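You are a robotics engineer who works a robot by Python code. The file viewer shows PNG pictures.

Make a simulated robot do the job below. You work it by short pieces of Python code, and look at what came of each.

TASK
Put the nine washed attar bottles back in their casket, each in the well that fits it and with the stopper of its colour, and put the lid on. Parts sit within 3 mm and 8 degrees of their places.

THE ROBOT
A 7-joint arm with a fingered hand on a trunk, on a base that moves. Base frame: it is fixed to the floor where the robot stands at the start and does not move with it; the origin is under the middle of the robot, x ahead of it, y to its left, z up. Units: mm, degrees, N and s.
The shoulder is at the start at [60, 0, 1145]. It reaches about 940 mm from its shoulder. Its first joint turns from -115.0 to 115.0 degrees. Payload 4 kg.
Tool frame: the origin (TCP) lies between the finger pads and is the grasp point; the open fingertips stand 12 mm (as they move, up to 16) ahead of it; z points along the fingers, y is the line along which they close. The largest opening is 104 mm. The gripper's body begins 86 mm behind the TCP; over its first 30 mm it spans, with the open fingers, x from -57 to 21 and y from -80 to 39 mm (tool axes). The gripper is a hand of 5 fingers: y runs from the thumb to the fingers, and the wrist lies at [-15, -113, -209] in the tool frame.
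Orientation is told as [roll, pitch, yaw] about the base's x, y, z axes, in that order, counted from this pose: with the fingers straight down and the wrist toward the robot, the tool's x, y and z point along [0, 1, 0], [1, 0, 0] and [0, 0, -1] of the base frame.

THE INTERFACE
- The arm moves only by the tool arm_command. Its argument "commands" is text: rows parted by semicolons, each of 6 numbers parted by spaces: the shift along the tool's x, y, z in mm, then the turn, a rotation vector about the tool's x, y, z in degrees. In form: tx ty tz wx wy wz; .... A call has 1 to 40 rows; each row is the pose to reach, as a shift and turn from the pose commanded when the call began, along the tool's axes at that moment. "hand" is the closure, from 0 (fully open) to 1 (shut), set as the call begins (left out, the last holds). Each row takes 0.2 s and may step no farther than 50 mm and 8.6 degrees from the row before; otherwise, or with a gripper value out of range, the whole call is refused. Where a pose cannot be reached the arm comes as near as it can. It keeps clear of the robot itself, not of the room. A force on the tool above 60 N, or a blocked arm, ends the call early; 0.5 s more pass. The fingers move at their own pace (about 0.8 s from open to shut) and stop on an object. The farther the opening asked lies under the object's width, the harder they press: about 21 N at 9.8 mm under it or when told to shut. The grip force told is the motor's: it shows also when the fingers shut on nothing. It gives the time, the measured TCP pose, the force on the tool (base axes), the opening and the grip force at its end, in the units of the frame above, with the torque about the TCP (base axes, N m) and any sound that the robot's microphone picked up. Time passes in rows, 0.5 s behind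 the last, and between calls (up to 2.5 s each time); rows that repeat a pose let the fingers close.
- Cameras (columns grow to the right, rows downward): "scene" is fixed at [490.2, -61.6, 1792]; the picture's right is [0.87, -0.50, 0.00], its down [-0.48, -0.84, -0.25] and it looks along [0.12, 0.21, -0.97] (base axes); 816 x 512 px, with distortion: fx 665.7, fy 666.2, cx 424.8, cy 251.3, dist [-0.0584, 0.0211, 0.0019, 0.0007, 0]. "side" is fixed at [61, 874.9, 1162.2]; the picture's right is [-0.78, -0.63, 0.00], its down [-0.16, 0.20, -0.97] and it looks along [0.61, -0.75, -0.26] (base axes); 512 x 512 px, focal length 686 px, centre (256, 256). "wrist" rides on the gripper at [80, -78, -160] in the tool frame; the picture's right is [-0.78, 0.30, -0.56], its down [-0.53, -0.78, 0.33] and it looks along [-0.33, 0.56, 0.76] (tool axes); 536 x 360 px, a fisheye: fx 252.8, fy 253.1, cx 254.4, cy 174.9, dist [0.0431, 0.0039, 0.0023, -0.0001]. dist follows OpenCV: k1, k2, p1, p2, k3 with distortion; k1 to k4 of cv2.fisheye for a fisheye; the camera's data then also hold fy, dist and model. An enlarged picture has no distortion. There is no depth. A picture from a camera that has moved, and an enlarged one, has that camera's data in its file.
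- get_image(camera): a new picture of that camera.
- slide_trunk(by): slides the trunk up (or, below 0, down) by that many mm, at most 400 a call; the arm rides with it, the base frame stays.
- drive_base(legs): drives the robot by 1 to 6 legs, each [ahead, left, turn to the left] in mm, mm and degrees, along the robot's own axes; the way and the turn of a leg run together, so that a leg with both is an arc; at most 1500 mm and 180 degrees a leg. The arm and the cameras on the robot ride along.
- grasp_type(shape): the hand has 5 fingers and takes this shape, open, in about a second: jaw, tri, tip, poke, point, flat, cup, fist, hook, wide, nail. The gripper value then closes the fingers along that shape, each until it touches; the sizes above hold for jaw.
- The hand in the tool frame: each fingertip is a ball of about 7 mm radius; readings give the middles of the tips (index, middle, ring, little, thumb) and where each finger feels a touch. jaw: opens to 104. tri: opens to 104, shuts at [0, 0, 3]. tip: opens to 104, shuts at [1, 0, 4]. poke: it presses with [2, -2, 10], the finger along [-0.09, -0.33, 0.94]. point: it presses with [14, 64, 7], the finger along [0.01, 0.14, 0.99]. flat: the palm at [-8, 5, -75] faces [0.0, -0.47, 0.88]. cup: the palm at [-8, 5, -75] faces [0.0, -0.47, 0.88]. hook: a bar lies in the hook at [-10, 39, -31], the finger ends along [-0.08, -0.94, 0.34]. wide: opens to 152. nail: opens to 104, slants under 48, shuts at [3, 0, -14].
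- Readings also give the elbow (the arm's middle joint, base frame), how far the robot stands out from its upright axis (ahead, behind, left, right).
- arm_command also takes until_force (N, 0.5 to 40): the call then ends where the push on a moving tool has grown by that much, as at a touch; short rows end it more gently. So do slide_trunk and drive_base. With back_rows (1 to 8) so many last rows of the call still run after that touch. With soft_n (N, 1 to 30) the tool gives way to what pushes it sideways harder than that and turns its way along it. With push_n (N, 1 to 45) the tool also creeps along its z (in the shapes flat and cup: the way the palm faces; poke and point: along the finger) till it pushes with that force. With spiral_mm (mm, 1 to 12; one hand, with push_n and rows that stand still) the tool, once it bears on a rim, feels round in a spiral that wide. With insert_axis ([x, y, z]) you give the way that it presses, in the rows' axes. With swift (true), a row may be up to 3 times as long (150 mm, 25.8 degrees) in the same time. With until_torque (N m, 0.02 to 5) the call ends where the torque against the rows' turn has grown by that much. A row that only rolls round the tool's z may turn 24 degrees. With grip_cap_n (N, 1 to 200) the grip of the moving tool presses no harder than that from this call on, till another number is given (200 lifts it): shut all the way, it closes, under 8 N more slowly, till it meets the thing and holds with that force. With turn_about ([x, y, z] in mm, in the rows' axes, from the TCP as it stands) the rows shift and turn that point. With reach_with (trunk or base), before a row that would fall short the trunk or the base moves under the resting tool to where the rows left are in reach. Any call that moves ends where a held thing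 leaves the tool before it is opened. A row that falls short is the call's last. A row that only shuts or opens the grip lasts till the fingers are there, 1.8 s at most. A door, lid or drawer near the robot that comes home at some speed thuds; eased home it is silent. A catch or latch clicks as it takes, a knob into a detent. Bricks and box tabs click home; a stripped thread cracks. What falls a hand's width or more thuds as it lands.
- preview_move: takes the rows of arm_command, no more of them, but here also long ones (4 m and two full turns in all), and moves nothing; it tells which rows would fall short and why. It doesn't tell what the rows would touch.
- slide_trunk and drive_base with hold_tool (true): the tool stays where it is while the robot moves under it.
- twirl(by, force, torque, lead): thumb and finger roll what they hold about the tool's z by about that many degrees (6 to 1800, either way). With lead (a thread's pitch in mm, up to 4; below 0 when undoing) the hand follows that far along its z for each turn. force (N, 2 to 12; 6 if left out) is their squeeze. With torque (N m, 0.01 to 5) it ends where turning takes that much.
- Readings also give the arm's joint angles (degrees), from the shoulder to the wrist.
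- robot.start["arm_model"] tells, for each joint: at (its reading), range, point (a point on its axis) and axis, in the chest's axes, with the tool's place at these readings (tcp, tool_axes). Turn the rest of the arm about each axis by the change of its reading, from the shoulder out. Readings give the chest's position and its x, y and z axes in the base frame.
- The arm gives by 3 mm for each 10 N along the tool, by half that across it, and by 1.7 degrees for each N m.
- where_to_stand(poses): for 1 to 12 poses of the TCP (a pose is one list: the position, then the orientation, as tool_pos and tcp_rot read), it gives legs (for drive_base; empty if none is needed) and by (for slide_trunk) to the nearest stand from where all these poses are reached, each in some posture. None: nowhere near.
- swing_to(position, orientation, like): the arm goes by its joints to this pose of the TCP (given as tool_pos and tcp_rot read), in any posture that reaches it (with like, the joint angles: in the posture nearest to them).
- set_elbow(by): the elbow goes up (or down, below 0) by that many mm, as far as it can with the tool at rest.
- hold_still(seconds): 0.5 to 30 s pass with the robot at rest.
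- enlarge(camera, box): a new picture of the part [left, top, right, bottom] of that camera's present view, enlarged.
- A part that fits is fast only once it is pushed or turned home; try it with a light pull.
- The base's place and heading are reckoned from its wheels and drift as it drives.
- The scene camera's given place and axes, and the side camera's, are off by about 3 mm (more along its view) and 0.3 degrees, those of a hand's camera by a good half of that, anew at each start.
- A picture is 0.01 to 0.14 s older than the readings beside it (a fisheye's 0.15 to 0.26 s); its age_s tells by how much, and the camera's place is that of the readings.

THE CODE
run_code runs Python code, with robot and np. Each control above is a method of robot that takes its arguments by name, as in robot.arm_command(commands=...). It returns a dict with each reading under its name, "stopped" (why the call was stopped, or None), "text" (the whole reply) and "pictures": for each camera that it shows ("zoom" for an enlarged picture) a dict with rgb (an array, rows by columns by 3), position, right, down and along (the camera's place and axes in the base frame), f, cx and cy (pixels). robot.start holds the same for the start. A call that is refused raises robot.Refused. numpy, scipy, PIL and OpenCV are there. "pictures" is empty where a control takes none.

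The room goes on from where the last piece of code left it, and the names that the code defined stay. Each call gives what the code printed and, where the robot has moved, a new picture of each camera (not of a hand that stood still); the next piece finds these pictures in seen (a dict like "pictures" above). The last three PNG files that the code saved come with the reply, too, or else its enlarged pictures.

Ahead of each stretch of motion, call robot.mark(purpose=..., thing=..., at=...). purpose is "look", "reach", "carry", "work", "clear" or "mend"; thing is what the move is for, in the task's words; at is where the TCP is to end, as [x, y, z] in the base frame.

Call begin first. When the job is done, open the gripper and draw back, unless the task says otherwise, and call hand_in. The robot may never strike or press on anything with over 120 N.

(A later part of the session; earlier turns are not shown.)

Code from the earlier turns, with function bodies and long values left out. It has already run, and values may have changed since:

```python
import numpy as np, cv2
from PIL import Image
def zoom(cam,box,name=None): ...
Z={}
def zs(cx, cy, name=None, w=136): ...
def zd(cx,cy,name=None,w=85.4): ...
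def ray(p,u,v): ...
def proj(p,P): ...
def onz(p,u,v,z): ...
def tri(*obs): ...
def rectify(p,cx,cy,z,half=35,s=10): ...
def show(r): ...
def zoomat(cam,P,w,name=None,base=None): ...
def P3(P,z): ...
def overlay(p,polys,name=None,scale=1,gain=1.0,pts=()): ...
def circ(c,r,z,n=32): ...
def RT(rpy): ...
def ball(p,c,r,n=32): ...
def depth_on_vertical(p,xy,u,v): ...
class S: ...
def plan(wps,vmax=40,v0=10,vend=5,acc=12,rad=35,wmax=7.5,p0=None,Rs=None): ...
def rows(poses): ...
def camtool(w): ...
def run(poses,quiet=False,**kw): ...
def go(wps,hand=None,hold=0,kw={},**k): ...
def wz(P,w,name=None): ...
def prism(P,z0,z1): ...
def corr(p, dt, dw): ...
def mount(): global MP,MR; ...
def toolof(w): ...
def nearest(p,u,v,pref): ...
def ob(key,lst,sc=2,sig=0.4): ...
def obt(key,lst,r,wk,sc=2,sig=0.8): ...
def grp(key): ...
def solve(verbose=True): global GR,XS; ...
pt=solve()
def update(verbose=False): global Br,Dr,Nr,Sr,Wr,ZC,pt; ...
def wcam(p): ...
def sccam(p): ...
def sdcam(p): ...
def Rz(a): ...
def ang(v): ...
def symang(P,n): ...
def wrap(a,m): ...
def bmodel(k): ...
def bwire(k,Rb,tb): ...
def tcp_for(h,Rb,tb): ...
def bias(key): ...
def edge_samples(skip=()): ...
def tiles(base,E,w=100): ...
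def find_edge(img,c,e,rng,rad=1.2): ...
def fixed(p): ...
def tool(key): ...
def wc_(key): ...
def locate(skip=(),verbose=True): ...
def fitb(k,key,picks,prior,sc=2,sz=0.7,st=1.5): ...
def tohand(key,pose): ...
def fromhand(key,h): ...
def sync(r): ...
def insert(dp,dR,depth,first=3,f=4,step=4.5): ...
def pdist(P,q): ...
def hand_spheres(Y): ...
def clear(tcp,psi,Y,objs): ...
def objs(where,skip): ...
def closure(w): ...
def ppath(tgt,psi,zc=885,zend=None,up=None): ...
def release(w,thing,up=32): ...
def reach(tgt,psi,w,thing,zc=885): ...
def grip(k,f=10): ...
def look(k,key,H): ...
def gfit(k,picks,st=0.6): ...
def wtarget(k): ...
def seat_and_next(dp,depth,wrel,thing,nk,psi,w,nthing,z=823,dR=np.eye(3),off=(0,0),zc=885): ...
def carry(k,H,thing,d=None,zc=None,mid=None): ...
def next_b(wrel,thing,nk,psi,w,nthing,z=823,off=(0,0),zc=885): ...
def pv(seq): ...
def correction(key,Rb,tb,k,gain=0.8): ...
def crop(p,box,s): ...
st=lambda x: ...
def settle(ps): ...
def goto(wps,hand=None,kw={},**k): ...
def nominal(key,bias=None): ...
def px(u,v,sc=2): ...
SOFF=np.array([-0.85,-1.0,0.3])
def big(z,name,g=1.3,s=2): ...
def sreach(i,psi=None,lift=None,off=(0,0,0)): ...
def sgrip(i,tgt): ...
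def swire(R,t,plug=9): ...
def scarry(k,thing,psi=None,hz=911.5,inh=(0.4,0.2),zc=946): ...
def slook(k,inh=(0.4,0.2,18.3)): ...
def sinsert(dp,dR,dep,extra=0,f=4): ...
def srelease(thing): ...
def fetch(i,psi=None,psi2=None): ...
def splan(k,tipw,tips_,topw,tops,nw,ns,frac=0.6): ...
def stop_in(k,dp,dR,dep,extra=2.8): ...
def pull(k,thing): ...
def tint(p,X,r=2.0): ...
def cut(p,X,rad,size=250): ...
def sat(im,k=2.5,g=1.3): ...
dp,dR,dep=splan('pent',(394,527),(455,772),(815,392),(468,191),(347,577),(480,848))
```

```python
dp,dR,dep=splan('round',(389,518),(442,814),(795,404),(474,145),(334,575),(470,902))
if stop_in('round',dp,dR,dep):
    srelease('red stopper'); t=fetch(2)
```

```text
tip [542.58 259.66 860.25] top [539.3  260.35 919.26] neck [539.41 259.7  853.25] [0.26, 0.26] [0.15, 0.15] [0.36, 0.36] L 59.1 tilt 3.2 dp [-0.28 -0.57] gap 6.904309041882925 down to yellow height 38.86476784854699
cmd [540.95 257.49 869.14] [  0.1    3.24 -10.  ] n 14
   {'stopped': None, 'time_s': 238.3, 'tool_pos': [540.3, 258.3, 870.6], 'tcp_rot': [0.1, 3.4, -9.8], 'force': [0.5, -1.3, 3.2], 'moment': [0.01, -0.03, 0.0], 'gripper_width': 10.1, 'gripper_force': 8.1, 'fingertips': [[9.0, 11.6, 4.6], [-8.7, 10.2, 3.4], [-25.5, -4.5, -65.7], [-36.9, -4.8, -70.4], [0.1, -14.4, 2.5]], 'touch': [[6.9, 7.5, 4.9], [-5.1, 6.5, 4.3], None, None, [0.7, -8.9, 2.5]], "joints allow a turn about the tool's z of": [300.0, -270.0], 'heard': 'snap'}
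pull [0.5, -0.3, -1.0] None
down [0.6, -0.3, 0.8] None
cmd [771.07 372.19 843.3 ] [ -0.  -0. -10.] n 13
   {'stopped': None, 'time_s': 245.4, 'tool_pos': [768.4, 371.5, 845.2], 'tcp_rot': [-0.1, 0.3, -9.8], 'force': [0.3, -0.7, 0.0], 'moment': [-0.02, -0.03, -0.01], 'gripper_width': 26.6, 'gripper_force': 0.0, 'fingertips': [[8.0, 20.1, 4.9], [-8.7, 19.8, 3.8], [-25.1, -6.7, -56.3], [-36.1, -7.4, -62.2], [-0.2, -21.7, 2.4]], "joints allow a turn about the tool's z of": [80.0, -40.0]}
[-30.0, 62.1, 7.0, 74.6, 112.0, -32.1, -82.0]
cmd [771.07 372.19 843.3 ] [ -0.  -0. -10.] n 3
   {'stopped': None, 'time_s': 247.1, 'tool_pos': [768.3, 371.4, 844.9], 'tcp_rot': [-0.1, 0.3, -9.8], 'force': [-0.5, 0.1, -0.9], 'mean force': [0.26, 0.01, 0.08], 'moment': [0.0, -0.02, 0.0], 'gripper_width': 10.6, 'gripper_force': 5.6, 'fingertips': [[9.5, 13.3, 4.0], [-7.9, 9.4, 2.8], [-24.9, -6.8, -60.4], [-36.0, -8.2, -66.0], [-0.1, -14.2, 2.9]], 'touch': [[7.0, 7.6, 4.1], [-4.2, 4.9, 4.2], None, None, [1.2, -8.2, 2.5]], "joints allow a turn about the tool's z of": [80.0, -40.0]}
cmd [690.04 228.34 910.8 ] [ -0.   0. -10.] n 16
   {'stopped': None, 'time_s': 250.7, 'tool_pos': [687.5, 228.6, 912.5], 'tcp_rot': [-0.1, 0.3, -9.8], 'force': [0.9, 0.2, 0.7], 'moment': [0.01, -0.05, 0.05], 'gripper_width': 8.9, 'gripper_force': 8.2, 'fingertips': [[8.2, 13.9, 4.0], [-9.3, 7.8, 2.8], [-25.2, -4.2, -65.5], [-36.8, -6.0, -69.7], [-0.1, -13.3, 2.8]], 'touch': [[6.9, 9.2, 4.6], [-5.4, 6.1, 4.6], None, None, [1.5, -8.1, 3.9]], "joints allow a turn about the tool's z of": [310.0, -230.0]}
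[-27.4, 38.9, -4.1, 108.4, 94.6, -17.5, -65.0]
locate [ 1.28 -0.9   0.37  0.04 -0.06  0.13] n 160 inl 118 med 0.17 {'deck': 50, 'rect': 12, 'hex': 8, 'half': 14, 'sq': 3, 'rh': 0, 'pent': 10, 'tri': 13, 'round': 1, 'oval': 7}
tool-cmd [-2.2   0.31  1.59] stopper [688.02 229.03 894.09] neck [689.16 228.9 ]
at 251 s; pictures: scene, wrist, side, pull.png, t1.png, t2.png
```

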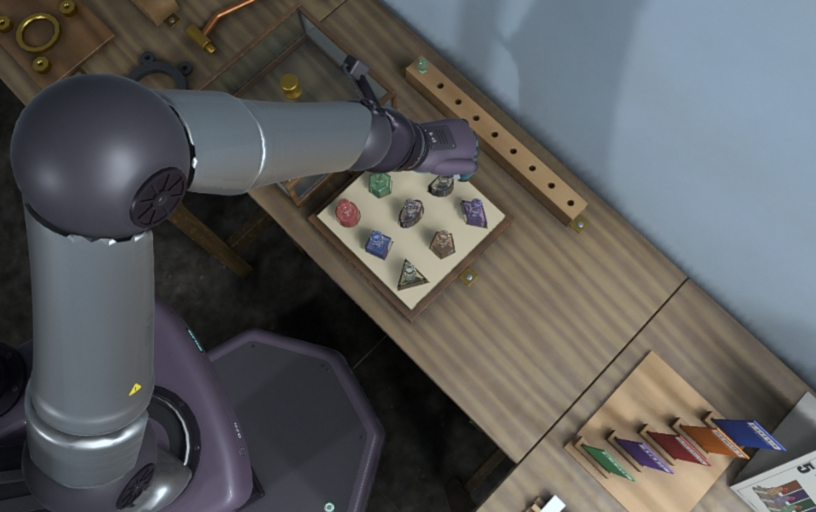

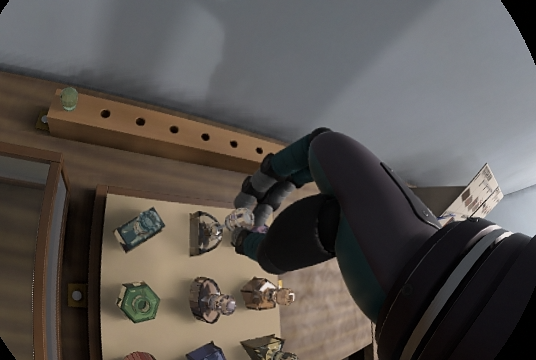

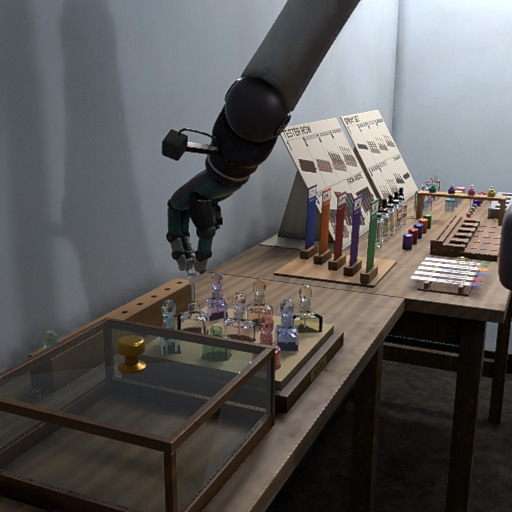

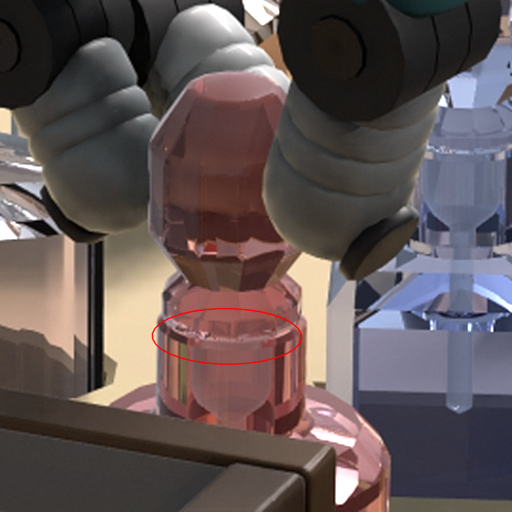

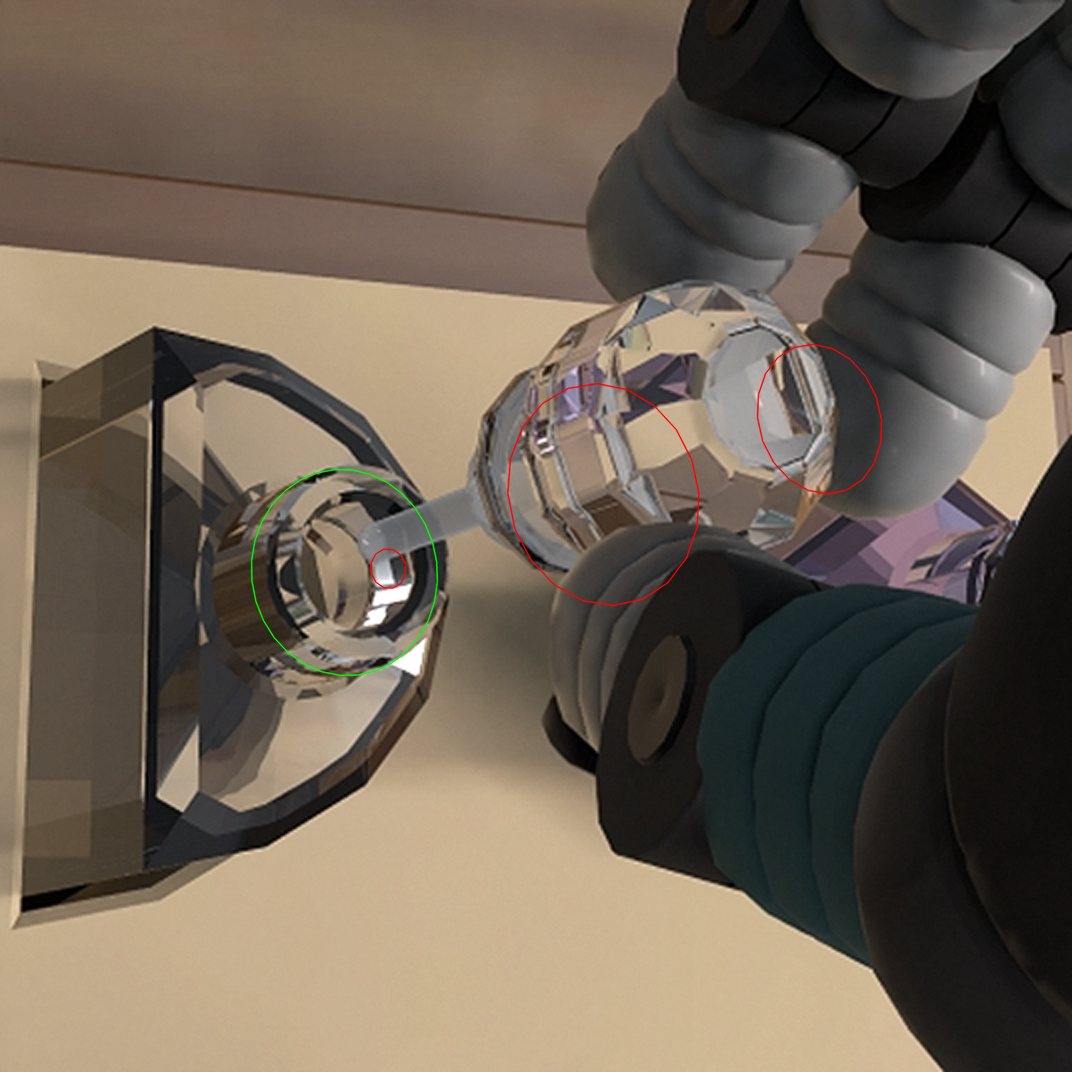

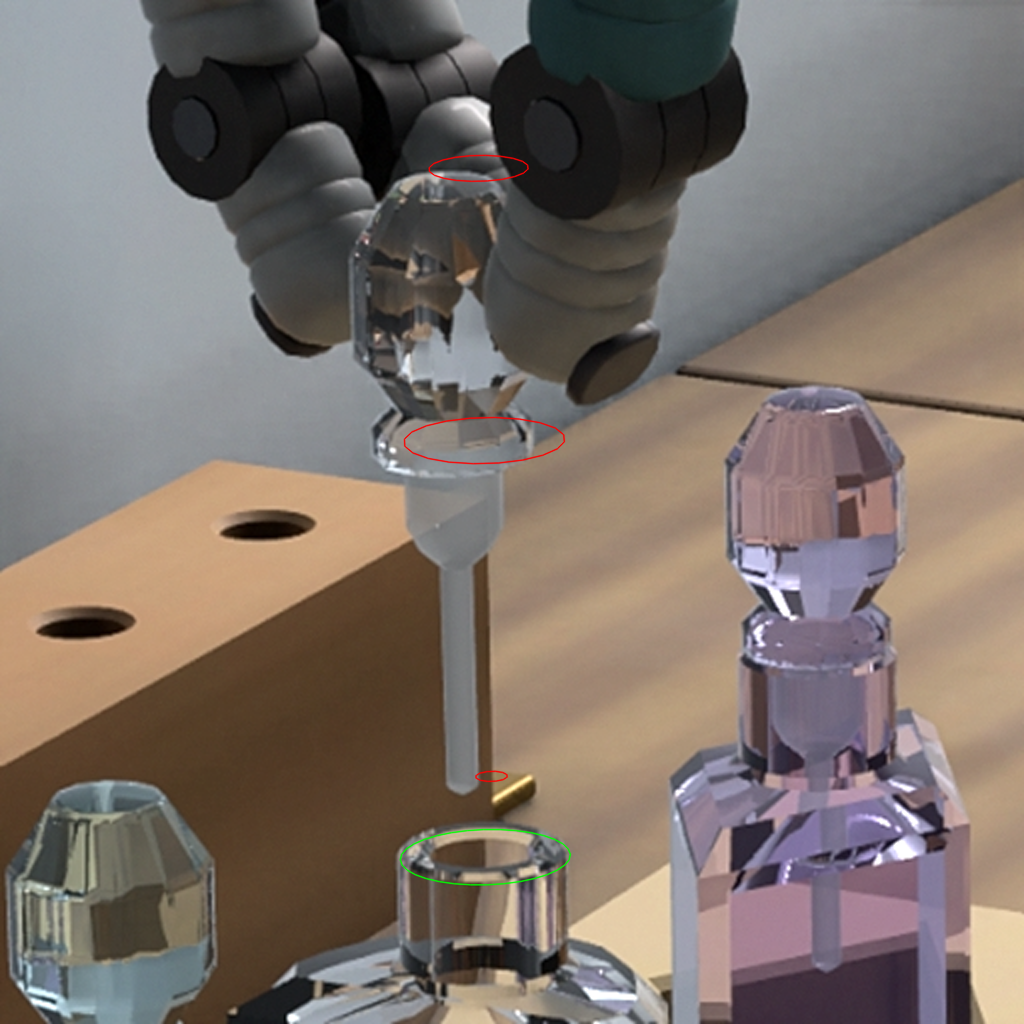

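```python
dp,dR,dep=splan('half',(378,541),(462,783),(768,394),(447,185),(354,569),(483,852))
if stop_in('half',dp,dR,dep):
    SOFF=SOFF+[0.6,1.5,-0.5]
    srelease('clear stopper'); t=fetch(1)
```

```text
tip [690.05 230.48 860.41] top [688.49 232.68 919.47] neck [689.56 228.53 853.13] [0.3, 0.3] [0.04, 0.04] [0.18, 0.18] L 59.1 tilt 2.6 dp [ 0.87 -3.87] gap 7.3502089212798865 down to yellow height 39.198338158741876
cmd [690.92 224.47 868.8 ] [ 1.84  1.86 -9.97] n 14
   {'stopped': None, 'time_s': 253.6, 'tool_pos': [690.0, 224.9, 872.0], 'tcp_rot': [1.8, 1.9, -9.8], 'force': [-0.4, 0.4, 3.8], 'moment': [0.03, 0.01, -0.02], 'gripper_width': 7.5, 'gripper_force': 8.0, 'fingertips': [[8.9, 11.9, 4.3], [-9.0, 7.7, 3.9], [-25.2, -4.2, -65.5], [-36.8, -6.0, -69.7], [-2.5, -13.1, 3.0]], 'touch': [[6.9, 7.7, 3.9], [-4.9, 5.7, 3.7], None, None, [-0.6, -8.1, 2.0]], "joints allow a turn about the tool's z of": [0.0, 0.0], 'heard': 'snap'}
pull [-0.5, -0.6, 0.5] None
down [-0.6, -0.2, 3.0] None
cmd [760.97 411.96 842.8 ] [ -0.  -0. -10.] n 12
   {'stopped': None, 'time_s': 260.2, 'tool_pos': [757.5, 411.8, 844.8], 'tcp_rot': [-0.1, 0.1, -9.9], 'force': [0.4, 0.9, 0.9], 'moment': [0.01, 0.0, -0.02], 'gripper_width': 26.0, 'gripper_force': 0.1, 'fingertips': [[9.6, 19.8, 4.2], [-8.9, 19.9, 4.2], [-25.1, -7.2, -56.1], [-37.7, -8.1, -61.1], [-0.5, -21.5, 3.2]], "joints allow a turn about the tool's z of": [70.0, -60.0]}
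[-33.3, 64.1, 8.4, 70.5, 113.8, -36.3, -82.1]
cmd [760.97 411.96 842.8 ] [ -0.  -0. -10.] n 3
   {'stopped': None, 'time_s': 261.9, 'tool_pos': [757.4, 411.9, 845.0], 'tcp_rot': [-0.1, 0.1, -9.9], 'force': [0.1, 0.2, 0.6], 'mean force': [0.43, 0.03, 0.37], 'moment': [0.03, -0.01, -0.01], 'gripper_width': 8.0, 'gripper_force': 5.9, 'fingertips': [[9.2, 12.2, 5.4], [-8.8, 10.7, 3.1], [-24.1, -8.5, -60.4], [-34.7, -8.1, -65.8], [0.3, -13.8, 2.6]], 'touch': [[6.5, 9.4, 5.0], [-4.6, 6.9, 3.3], None, None, [1.5, -8.5, 2.8]], "joints allow a turn about the tool's z of": [70.0, -60.0]}
cmd [606.72 275.47 910.8 ] [  0.  -0. -10.] n 18
   {'stopped': None, 'time_s': 265.9, 'tool_pos': [603.5, 276.1, 912.7], 'tcp_rot': [-0.1, 0.1, -9.9], 'force': [-0.2, 0.1, -0.7], 'moment': [-0.01, 0.01, 0.0], 'gripper_width': 8.1, 'gripper_force': 8.0, 'fingertips': [[9.0, 12.3, 3.6], [-9.1, 11.5, 3.9], [-25.6, -4.9, -66.1], [-36.6, -4.9, -69.9], [0.3, -13.8, 2.6]], 'touch': [[5.9, 8.0, 4.5], [-3.7, 6.8, 3.9], None, None, [1.3, -8.1, 3.3]], "joints allow a turn about the tool's z of": [310.0, -250.0]}
[-36.8, 34.6, -0.3, 117.8, 90.5, -25.7, -50.4]
locate [ 1.11  1.07 -0.49 -0.16 -0.08  0.16] n 170 inl 127 med 0.16 {'deck': 60, 'rect': 14, 'hex': 12, 'half': 8, 'sq': 9, 'rh': 1, 'pent': 0, 'tri': 19, 'round': 4, 'oval': 0}
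tool-cmd [-2.27  0.94  1.7 ] stopper [604.7 276.7 894.2] neck [605.84 276.03]
at 266 s; pictures: scene, wrist, side, pull.png, t1.png, t2.png
```

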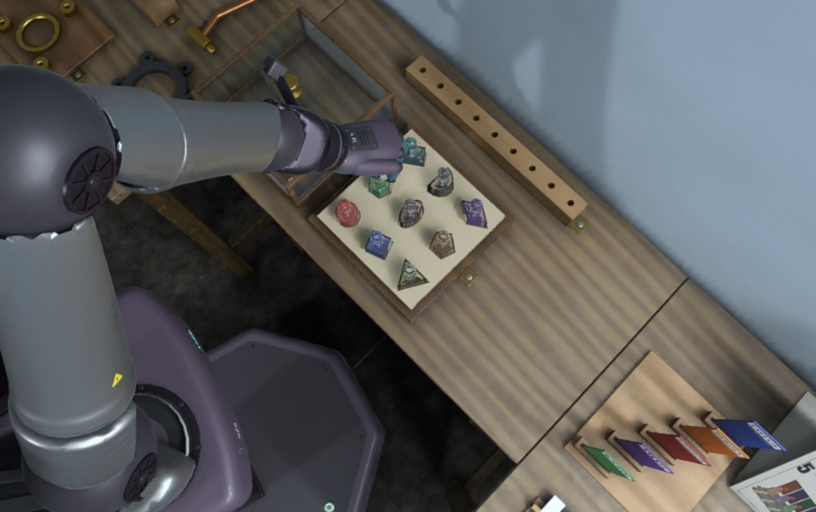

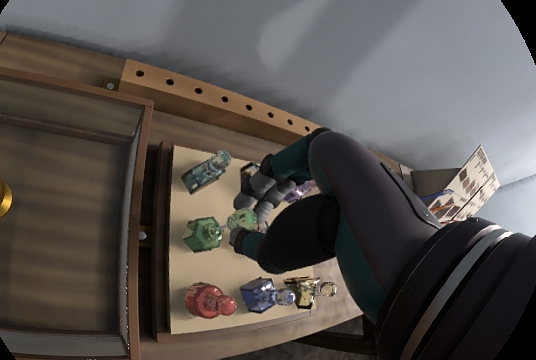

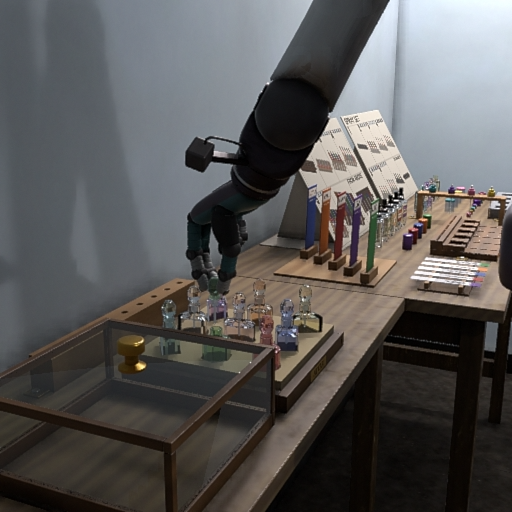

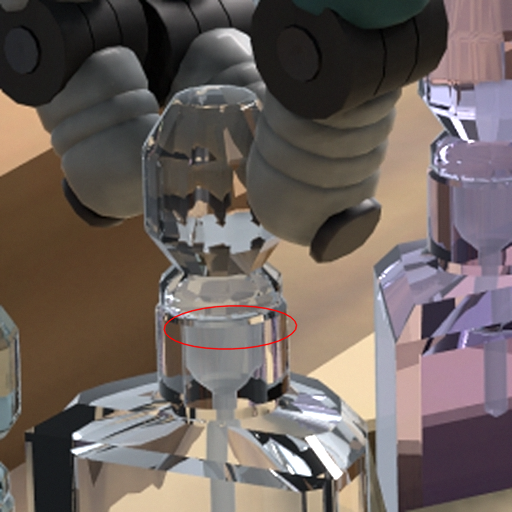

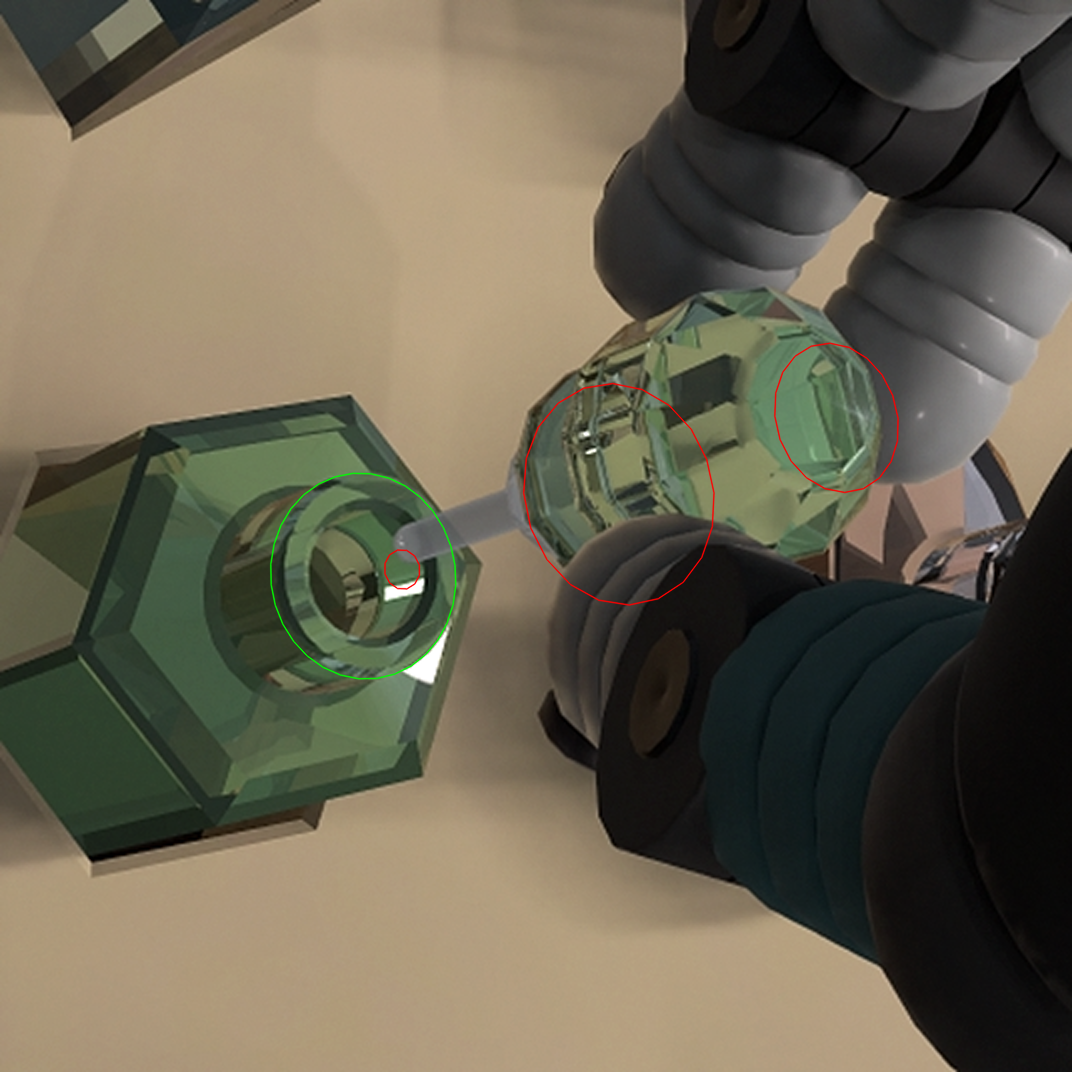

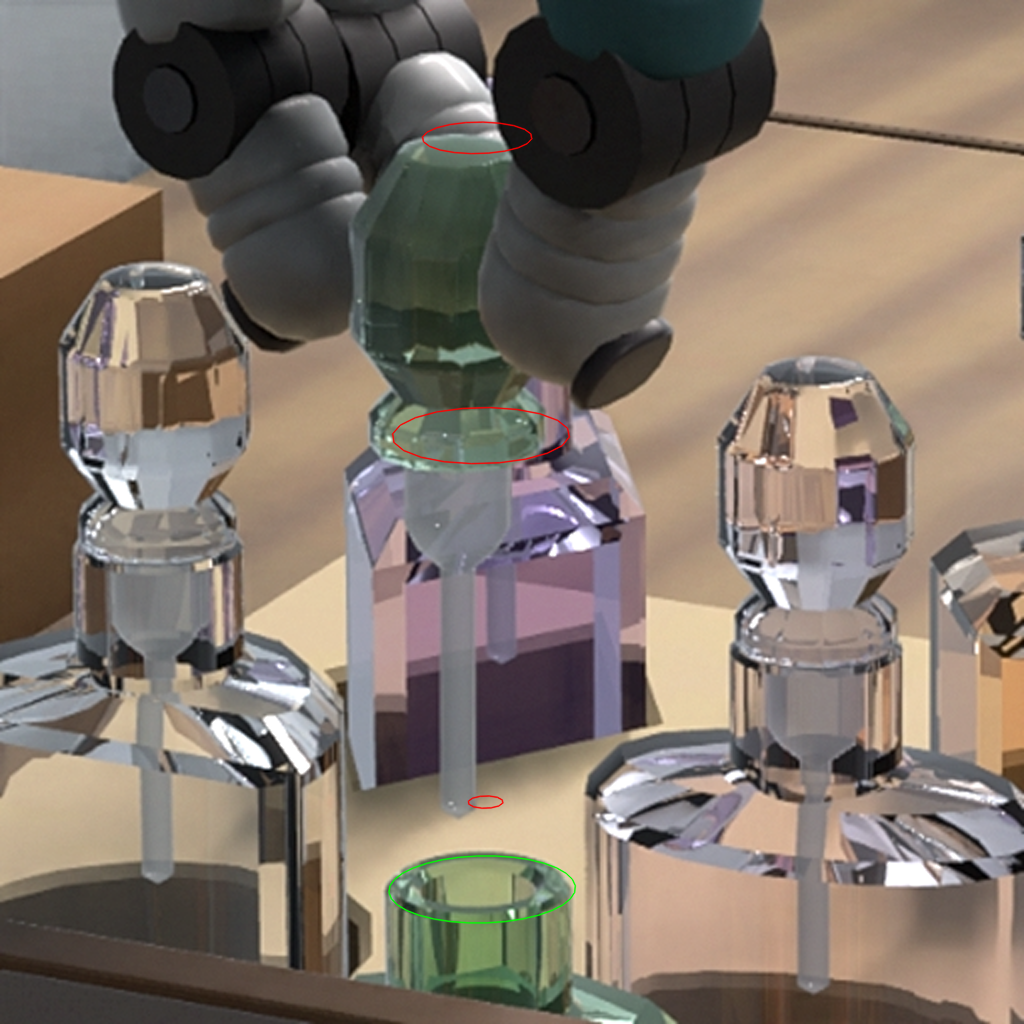

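```python
dp,dR,dep=splan('hex',(410,541),(459,805),(815,403),(457,150),(368,576),(479,887))
ok=stop_in('hex',dp,dR,dep)
LZ=871.0
c=sccam(Z['l3'])
t=rectify(c,558.2,455.4,LZ,half=150,s=3.4); Image.fromarray(np.clip(t*1.7,0,255).astype(np.uint8)).save('t1.png')
print(pt('knob'))
```

```text
tip [607.33 276.66 860.34] top [605.26 278.35 919.73] neck [605.93 275.94 852.97] [0.36, 0.36] [0.17, 0.17] [0.25, 0.25] L 59.5 tilt 2.6 dp [ 0.41 -2.19] gap 7.330281978147013 down to yellow height 39.35000133377832
cmd [607.13 273.28 868.65] [ 1.26  2.25 -9.98] n 14
   {'stopped': None, 'time_s': 268.8, 'tool_pos': [605.3, 274.2, 872.4], 'tcp_rot': [1.2, 2.4, -9.7], 'force': [0.9, -0.2, 1.8], 'moment': [0.01, -0.03, -0.02], 'gripper_width': 8.4, 'gripper_force': 8.3, 'fingertips': [[10.4, 11.9, 5.7], [-9.1, 11.5, 3.9], [-25.6, -4.9, -66.1], [-36.6, -4.9, -69.9], [1.8, -12.8, 2.6]], 'touch': [[6.6, 8.0, 4.7], [-4.5, 7.1, 3.9], None, None, [2.0, -7.6, 3.8]], "joints allow a turn about the tool's z of": [310.0, -250.0], 'heard': 'snap'}
pull [0.5, 0.5, -2.2] None
down [0.4, 0.0, 3.0] None
[558.28 455.38 905.05]
at 271 s; pictures: scene, wrist, side, pull.png, t1.png
```

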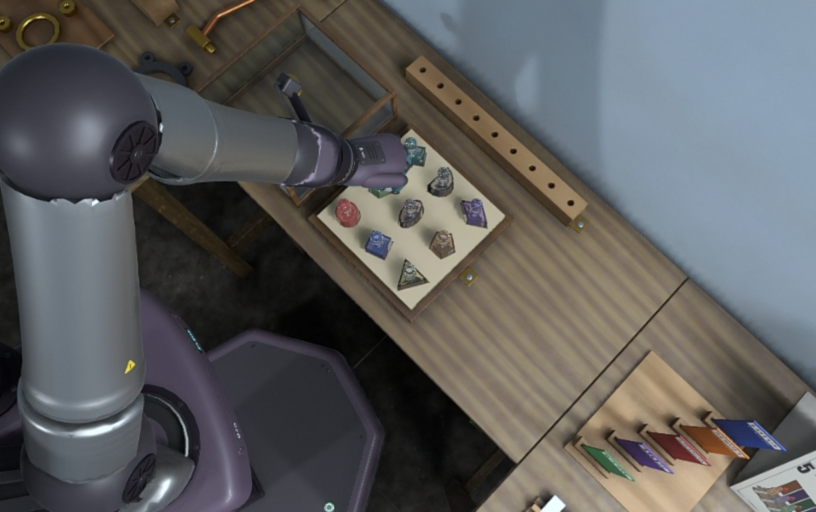

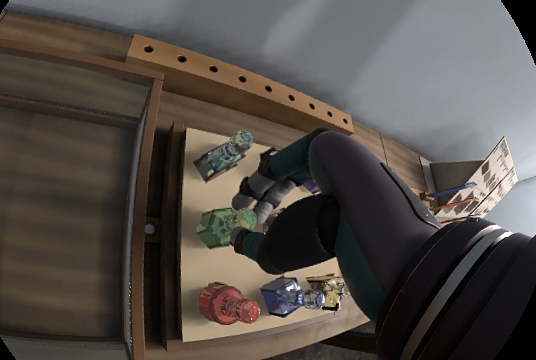

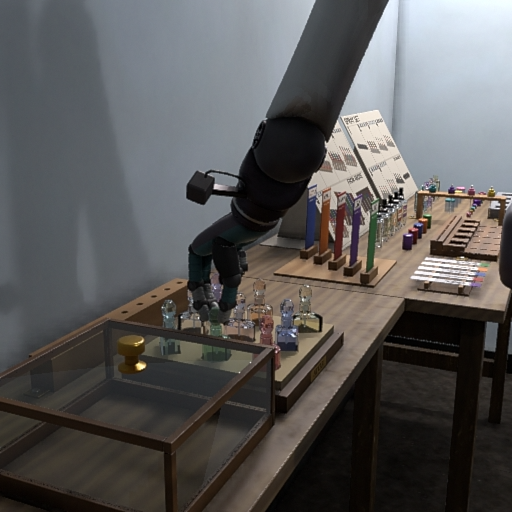

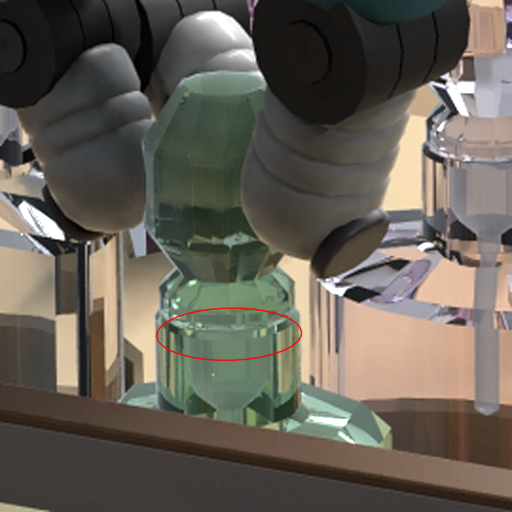

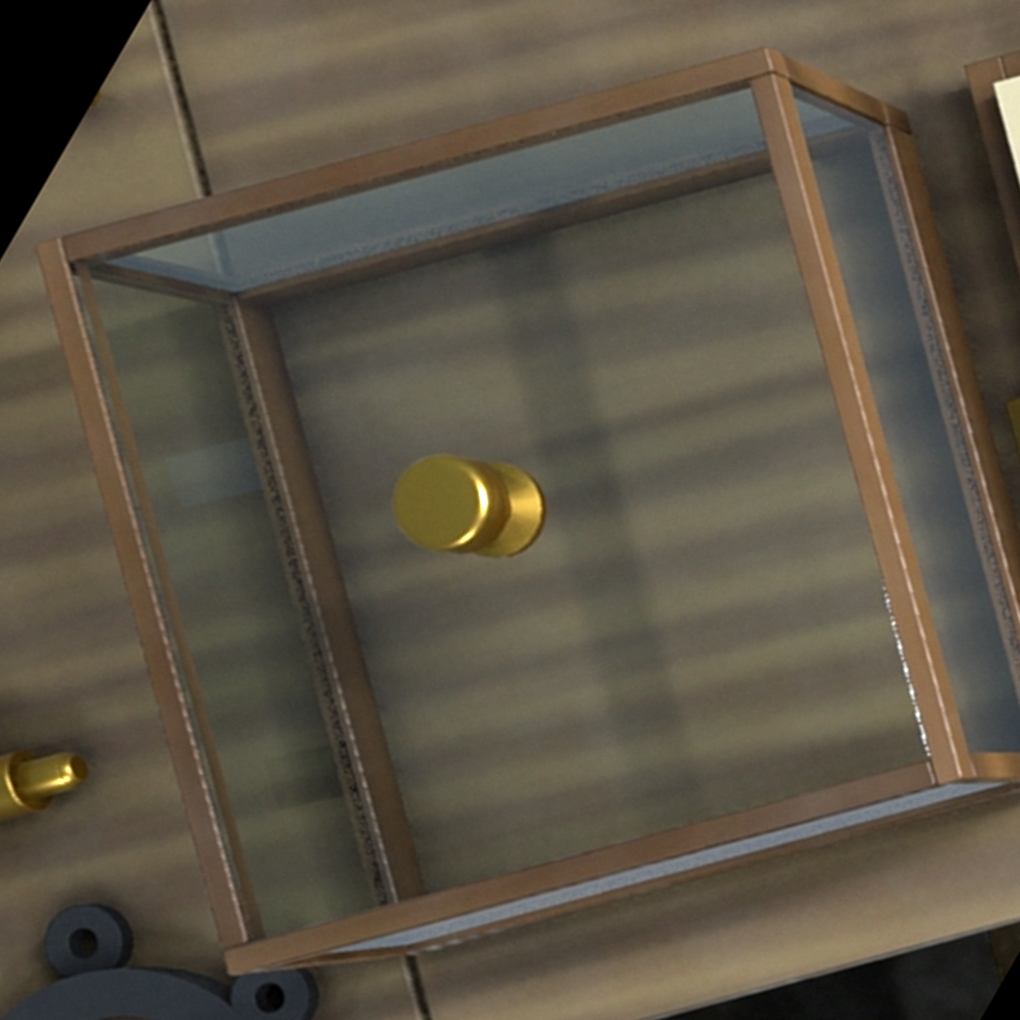

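```python
def rpx(u,v,z=871.0): 
    X=np.array([558.2-(v-510)/3.4,455.4-(u-510)/3.4,871.0]); return proj(sccam(Z['l3']),[X])[0]
cs=sccam(Z['l3'])
print(tri((cs,*rpx(962,781)),(sdcam(Z['l4']),335,175)))
print(tri((cs,*rpx(228,975)),(sdcam(Z['l5']),251,186)))
print(tri((cs,*rpx(768,47)),(sdcam(Z['s1']),424,242)))
print('ledge',tri((sccam(Z['c2']),48,216),(sdcam(Z['l4']),405,477)), tri((sccam(Z['c7']),404,452),(sdcam(Z['c5']),489,176)))
LC=np.array([onz(cs,*rpx(u,v),876.3) for u,v in [(228,975),(37,244),(768,47),(962,781)]]); print(LC,LC.mean(0),np.linalg.norm(np.roll(LC,-1,0)-LC,axis=1),symang(LC[:,:2],4))
print('deck',Dr.mean(0),np.linalg.norm(np.roll(Dr,-1,0)-Dr,axis=1),symang(Dr[:,:2],4))
def square(c,a,s,z): return (np.array([[-1,1,0],[1,1,0],[1,-1,0],[-1,-1,0]])*s/2)@Rz(a).T+[c[0],c[1],z]
la=symang(LC[:,:2],4);lc=LC.mean(0)
z=zoom('wrist',[0,40,190,230]); Z['lw']=z; locate()
overlay(wc_('lw'),[square(lc,la,221.5,876.3),square(lc,la,221.5,782.2),(square(lc,la,207,782.2),(0,255,0))],'t1',scale=2,gain=1.6)
overlay(cs,[square(lc,la,221.5,876.3),square(lc,la,221.5,782.2),(square(lc,la,207,782.2),(0,255,0))],'t2',scale=1.5,gain=1.7)
```

```text
(array([478.95, 320.58, 876.04]), [0.39, 0.39])
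(array([421.67, 534.38, 876.59]), [0.37, 0.37])
(array([692.73, 376.51, 875.94]), [0.8, 0.8])
ledge (array([484.42, 290.68, 802.88]), [0.02, 0.02]) (array([543.56,  69.86, 801.69]), [0.86, 0.86])
[[421.93 534.86 876.3 ]
 [635.68 590.72 876.3 ]
 [693.27 376.98 876.3 ]
 [478.64 320.24 876.3 ]] [557.38 455.7  876.3 ] [220.93 221.36 222.   221.98] 14.833568113591019
deck [623.31 210.45 815.12] [203.67 203.63 204.05 204.33] 15.067299124726391
locate [ 1.03  0.19 -0.01 -0.19 -0.    0.21] n 138 inl 107 med 0.07 {'deck': 58, 'rect': 15, 'hex': 10, 'half': 4, 'sq': 3, 'rh': 0, 'pent': 0, 'tri': 11, 'round': 6, 'oval': 0}
at 271 s; pictures: t1.png, t2.png
```

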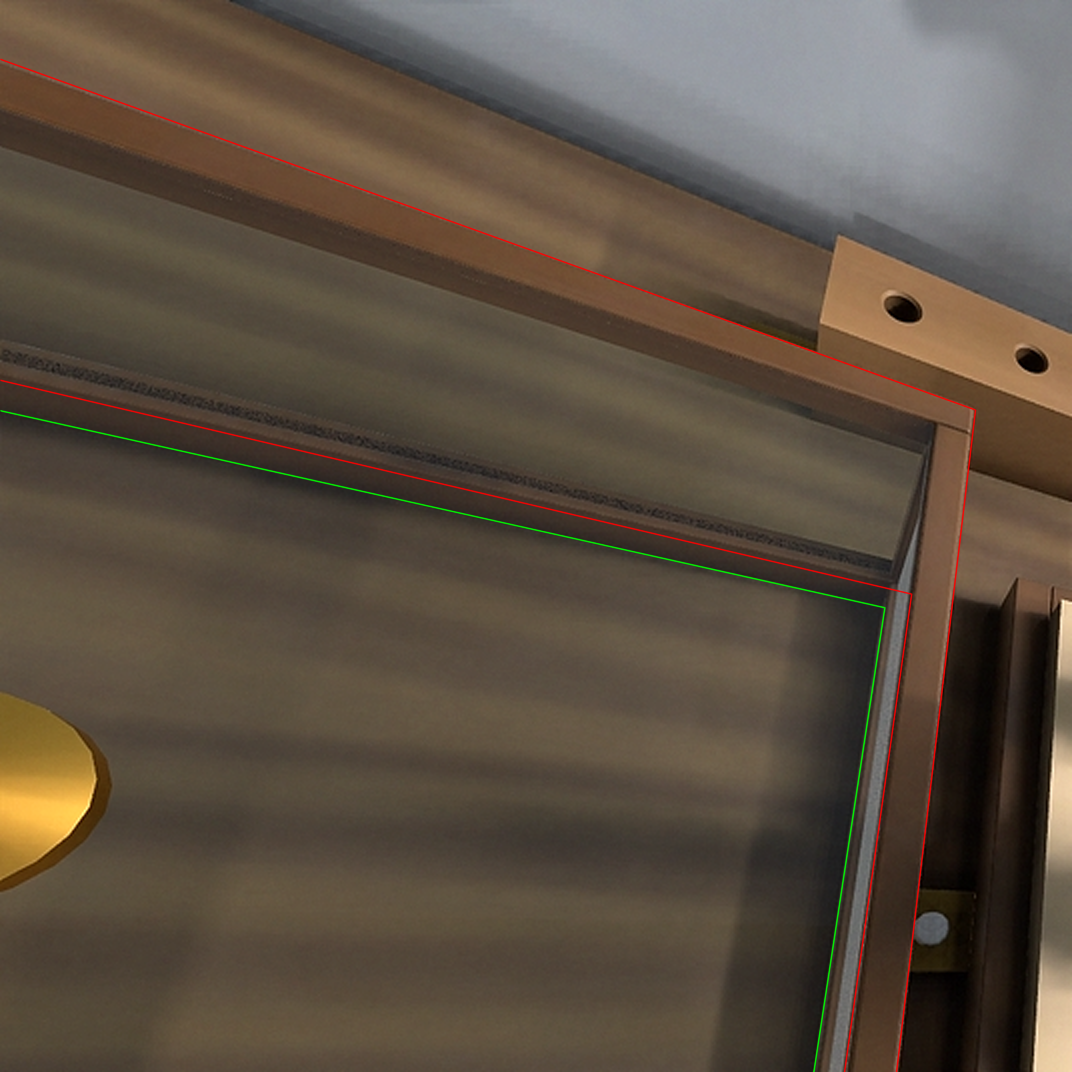

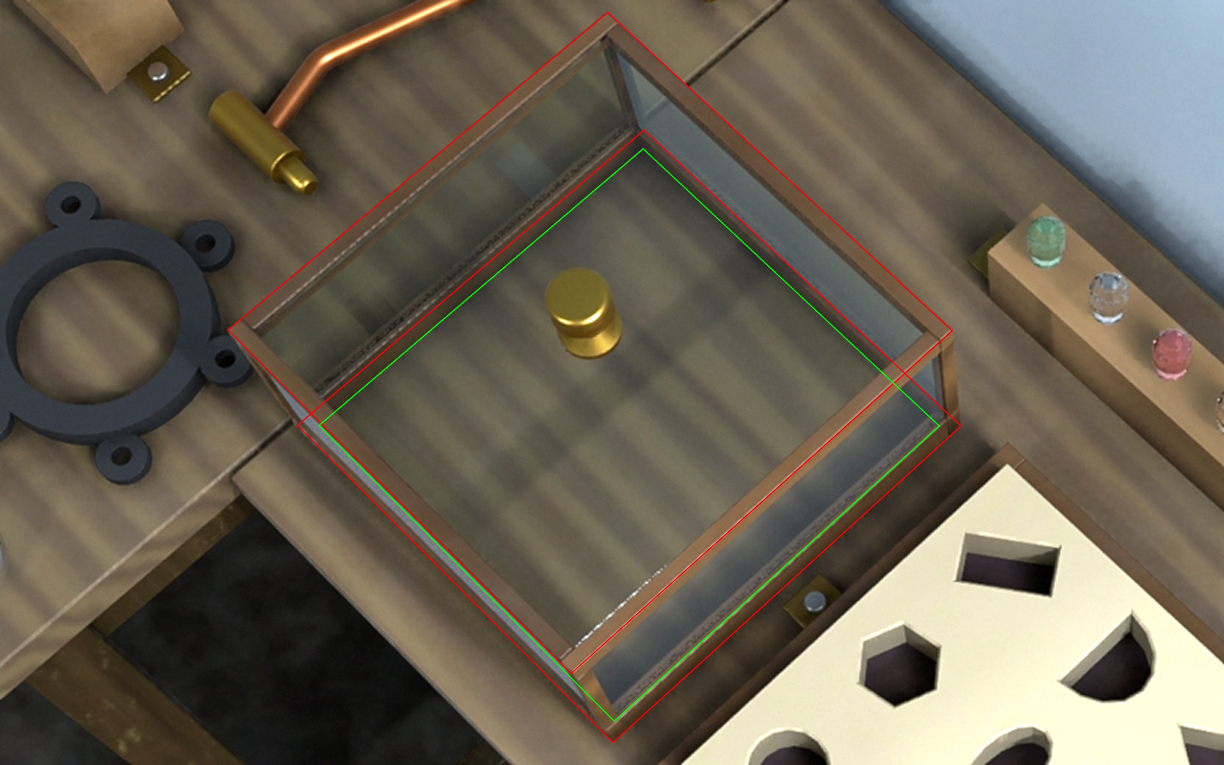

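```python
srelease('green stopper')
BL=np.array([-2.1,0.5,1.5])
PL=-18
kn=np.array([557.8,455.5])
tgt=np.r_[kn,896.8]+RT([0,0,PL])@[-0.2,0.6,0]
robot.mark(purpose='reach',thing='lid',at=tgt.round().tolist())
t=tgt-BL
r=goto([(np.r_[S.p[:2]+[-2,10],932],S.R),(np.r_[t[:2],935],PL),(t,PL)],hand=closure(44),rad=18,v0=16,vend=3,acc=8)
def lwire(R,t):
    # t: middle of the lid's bottom plane
    return [square((0,0),0,s,z)@R.T+t for s,z in[(221.5,94.1),(221.5,0)]]+[(square((0,0),0,207,0)@R.T+t,(0,255,255))]+[circ((0,0),12,122.8)@R.T+t,circ((0,0),14,112)@R.T+t]
Z['k0']=wz([np.r_[kn,895]],100); print(tool('k0')[0]-S.p)
overlay(nominal('k0',BL),lwire(Rz(la),np.r_[kn,782.2]),'t1',scale=1.5,gain=1.3)
z=zoomat('side',[np.r_[kn,900]],100); overlay(sdcam(z),lwire(Rz(la),np.r_[kn,782.2]),'t2',scale=2,gain=1.5)
```

```text
cmd [560.41 454.62 895.3 ] [ -0.  -0. -18.] n 11
   {'stopped': None, 'time_s': 275.1, 'tool_pos': [557.8, 454.0, 896.7], 'tcp_rot': [0.0, 0.2, -17.8], 'force': [0.2, 0.0, 0.0], 'moment': [0.0, 0.0, -0.02], 'gripper_width': 43.3, 'gripper_force': 0.1, 'fingertips': [[9.4, 28.2, 4.3], [-9.2, 29.0, 3.9], [-24.5, -7.2, -55.4], [-36.4, -8.1, -62.5], [-0.3, -29.5, 3.1]], "joints allow a turn about the tool's z of": [280.0, -260.0]}
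[-51.5, 47.8, 10.2, 94.1, 116.1, -49.4, -56.1]
[-3.8   0.03  2.41]
at 275 s; pictures: scene, wrist, side, t1.png, t2.png
```

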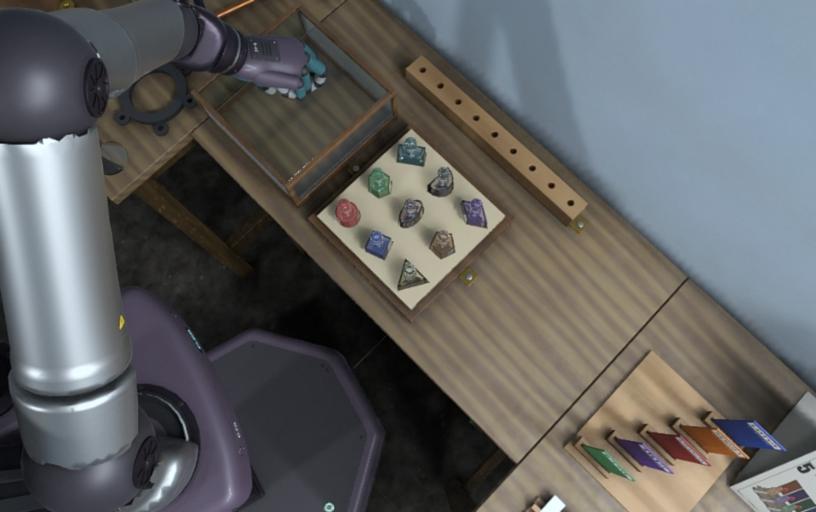

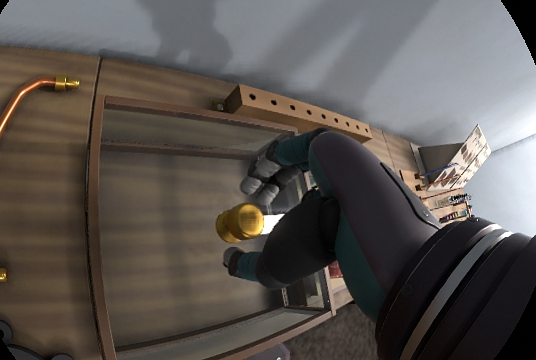

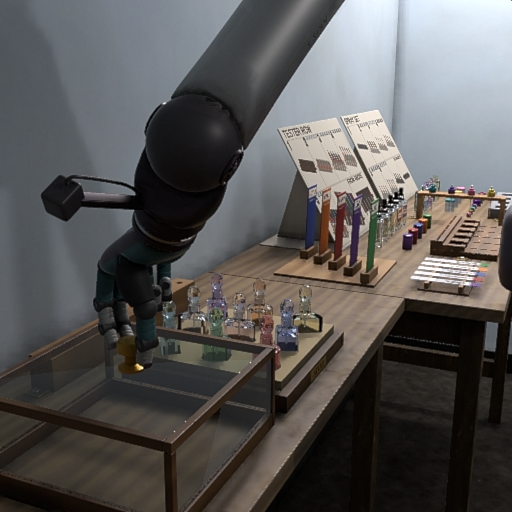

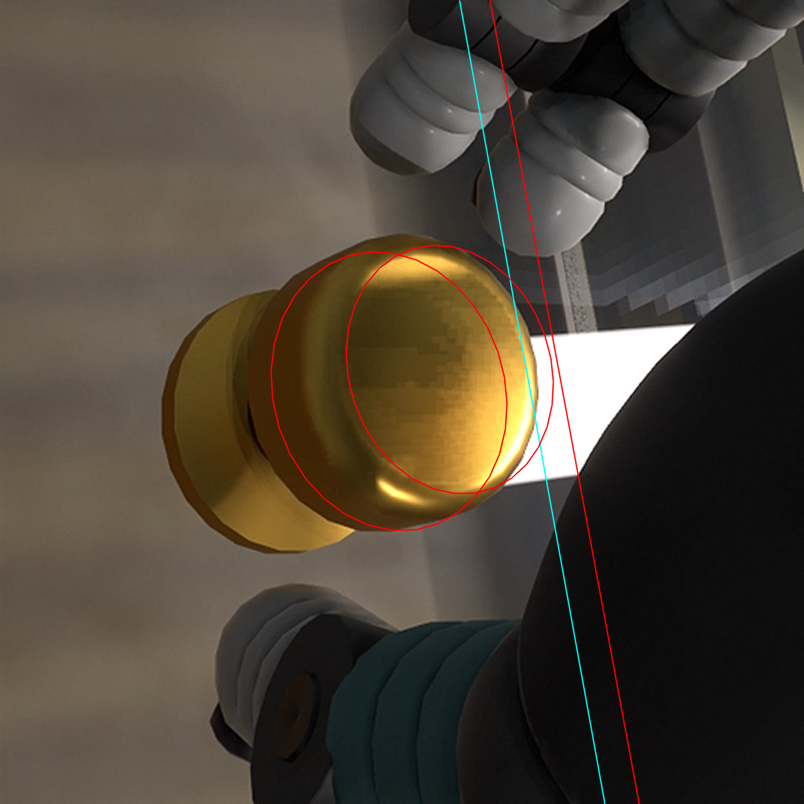

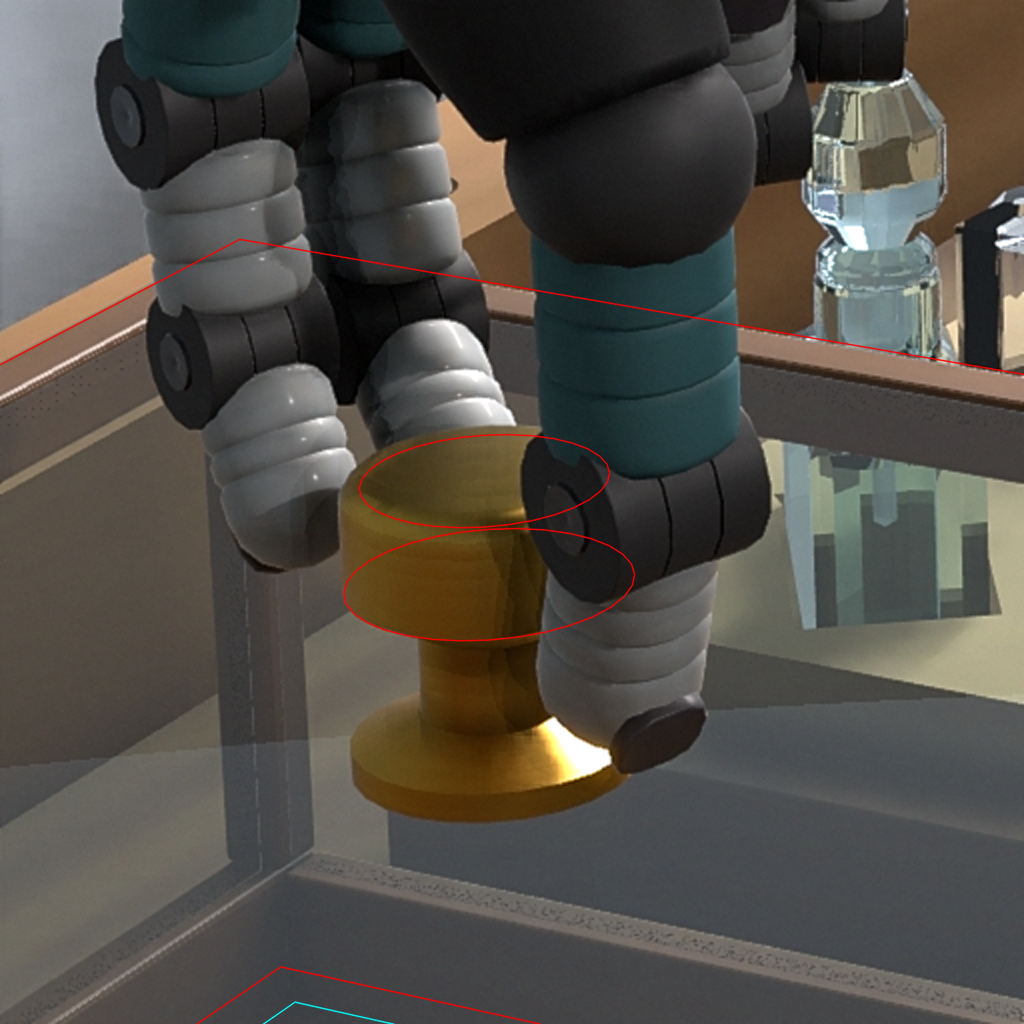

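```python
p1=S.p+S.R@np.array([1.7,-0.3,0])
r=run([(p1,S.R.copy())]*4,hand=1.0,grip_cap_n=20)
tc=r.get('touch')
if tc and all(tc[j] is not None for j in (0,1,4)):
    robot.mark(purpose='carry',thing='lid',at=[623,210,917])
    r=run([(p1+[0,0,h],S.R.copy()) for h in (2,6,10,12,12,12)])
z=zoomat('side',[np.r_[kn,900]],100); overlay(sdcam(z),lwire(Rz(la),np.r_[kn,792.2]),'t2',scale=1.5,gain=1.5)
z=zoom('side',[0,300,300,512]); Z['ls']=z; overlay(sdcam(z),lwire(Rz(la),np.r_[kn,792.2]),'t1',scale=2,gain=1.7)
```

```text
cmd [560.65 456.33 895.3 ] [ -0.  -0. -18.] n 4
   {'stopped': None, 'time_s': 276.6, 'tool_pos': [558.0, 456.7, 896.3], 'tcp_rot': [0.0, 0.2, -17.8], 'force': [0.2, -0.3, -0.2], 'mean force': [0.18, 0.09, 0.2], 'moment': [0.0, 0.01, -0.01], 'gripper_width': 21.0, 'gripper_force': 12.7, 'fingertips': [[8.7, 15.0, 4.0], [-9.8, 17.4, 3.5], [-25.4, -6.6, -56.0], [-36.9, -7.7, -62.3], [-0.2, -20.1, 3.9]], 'touch': [[6.5, 10.4, 2.6], [-6.3, 12.0, 2.5], None, None, [-0.6, -14.9, 2.8]], "joints allow a turn about the tool's z of": [280.0, -260.0]}
cmd [560.65 456.33 907.3 ] [ -0.  -0. -18.] n 6
   {'stopped': None, 'time_s': 278.0, 'tool_pos': [558.6, 455.5, 908.1], 'tcp_rot': [0.0, 0.2, -17.8], 'force': [-0.2, 0.6, -4.2], 'mean force': [0.21, -0.11, -4.6], 'moment': [-0.03, 0.02, 0.01], 'gripper_width': 19.2, 'gripper_force': 19.6, 'fingertips': [[8.4, 14.9, 2.3], [-6.9, 16.0, 3.2], [-25.4, -5.2, -65.0], [-36.9, -5.9, -69.6], [-0.9, -18.7, 3.0]], 'touch': [[6.9, 11.0, 2.1], [-6.3, 13.2, 2.4], None, None, [-1.5, -13.7, 1.6]], "joints allow a turn about the tool's z of": [280.0, -260.0]}
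at 278 s; pictures: scene, wrist, side, t2.png, t1.png
```

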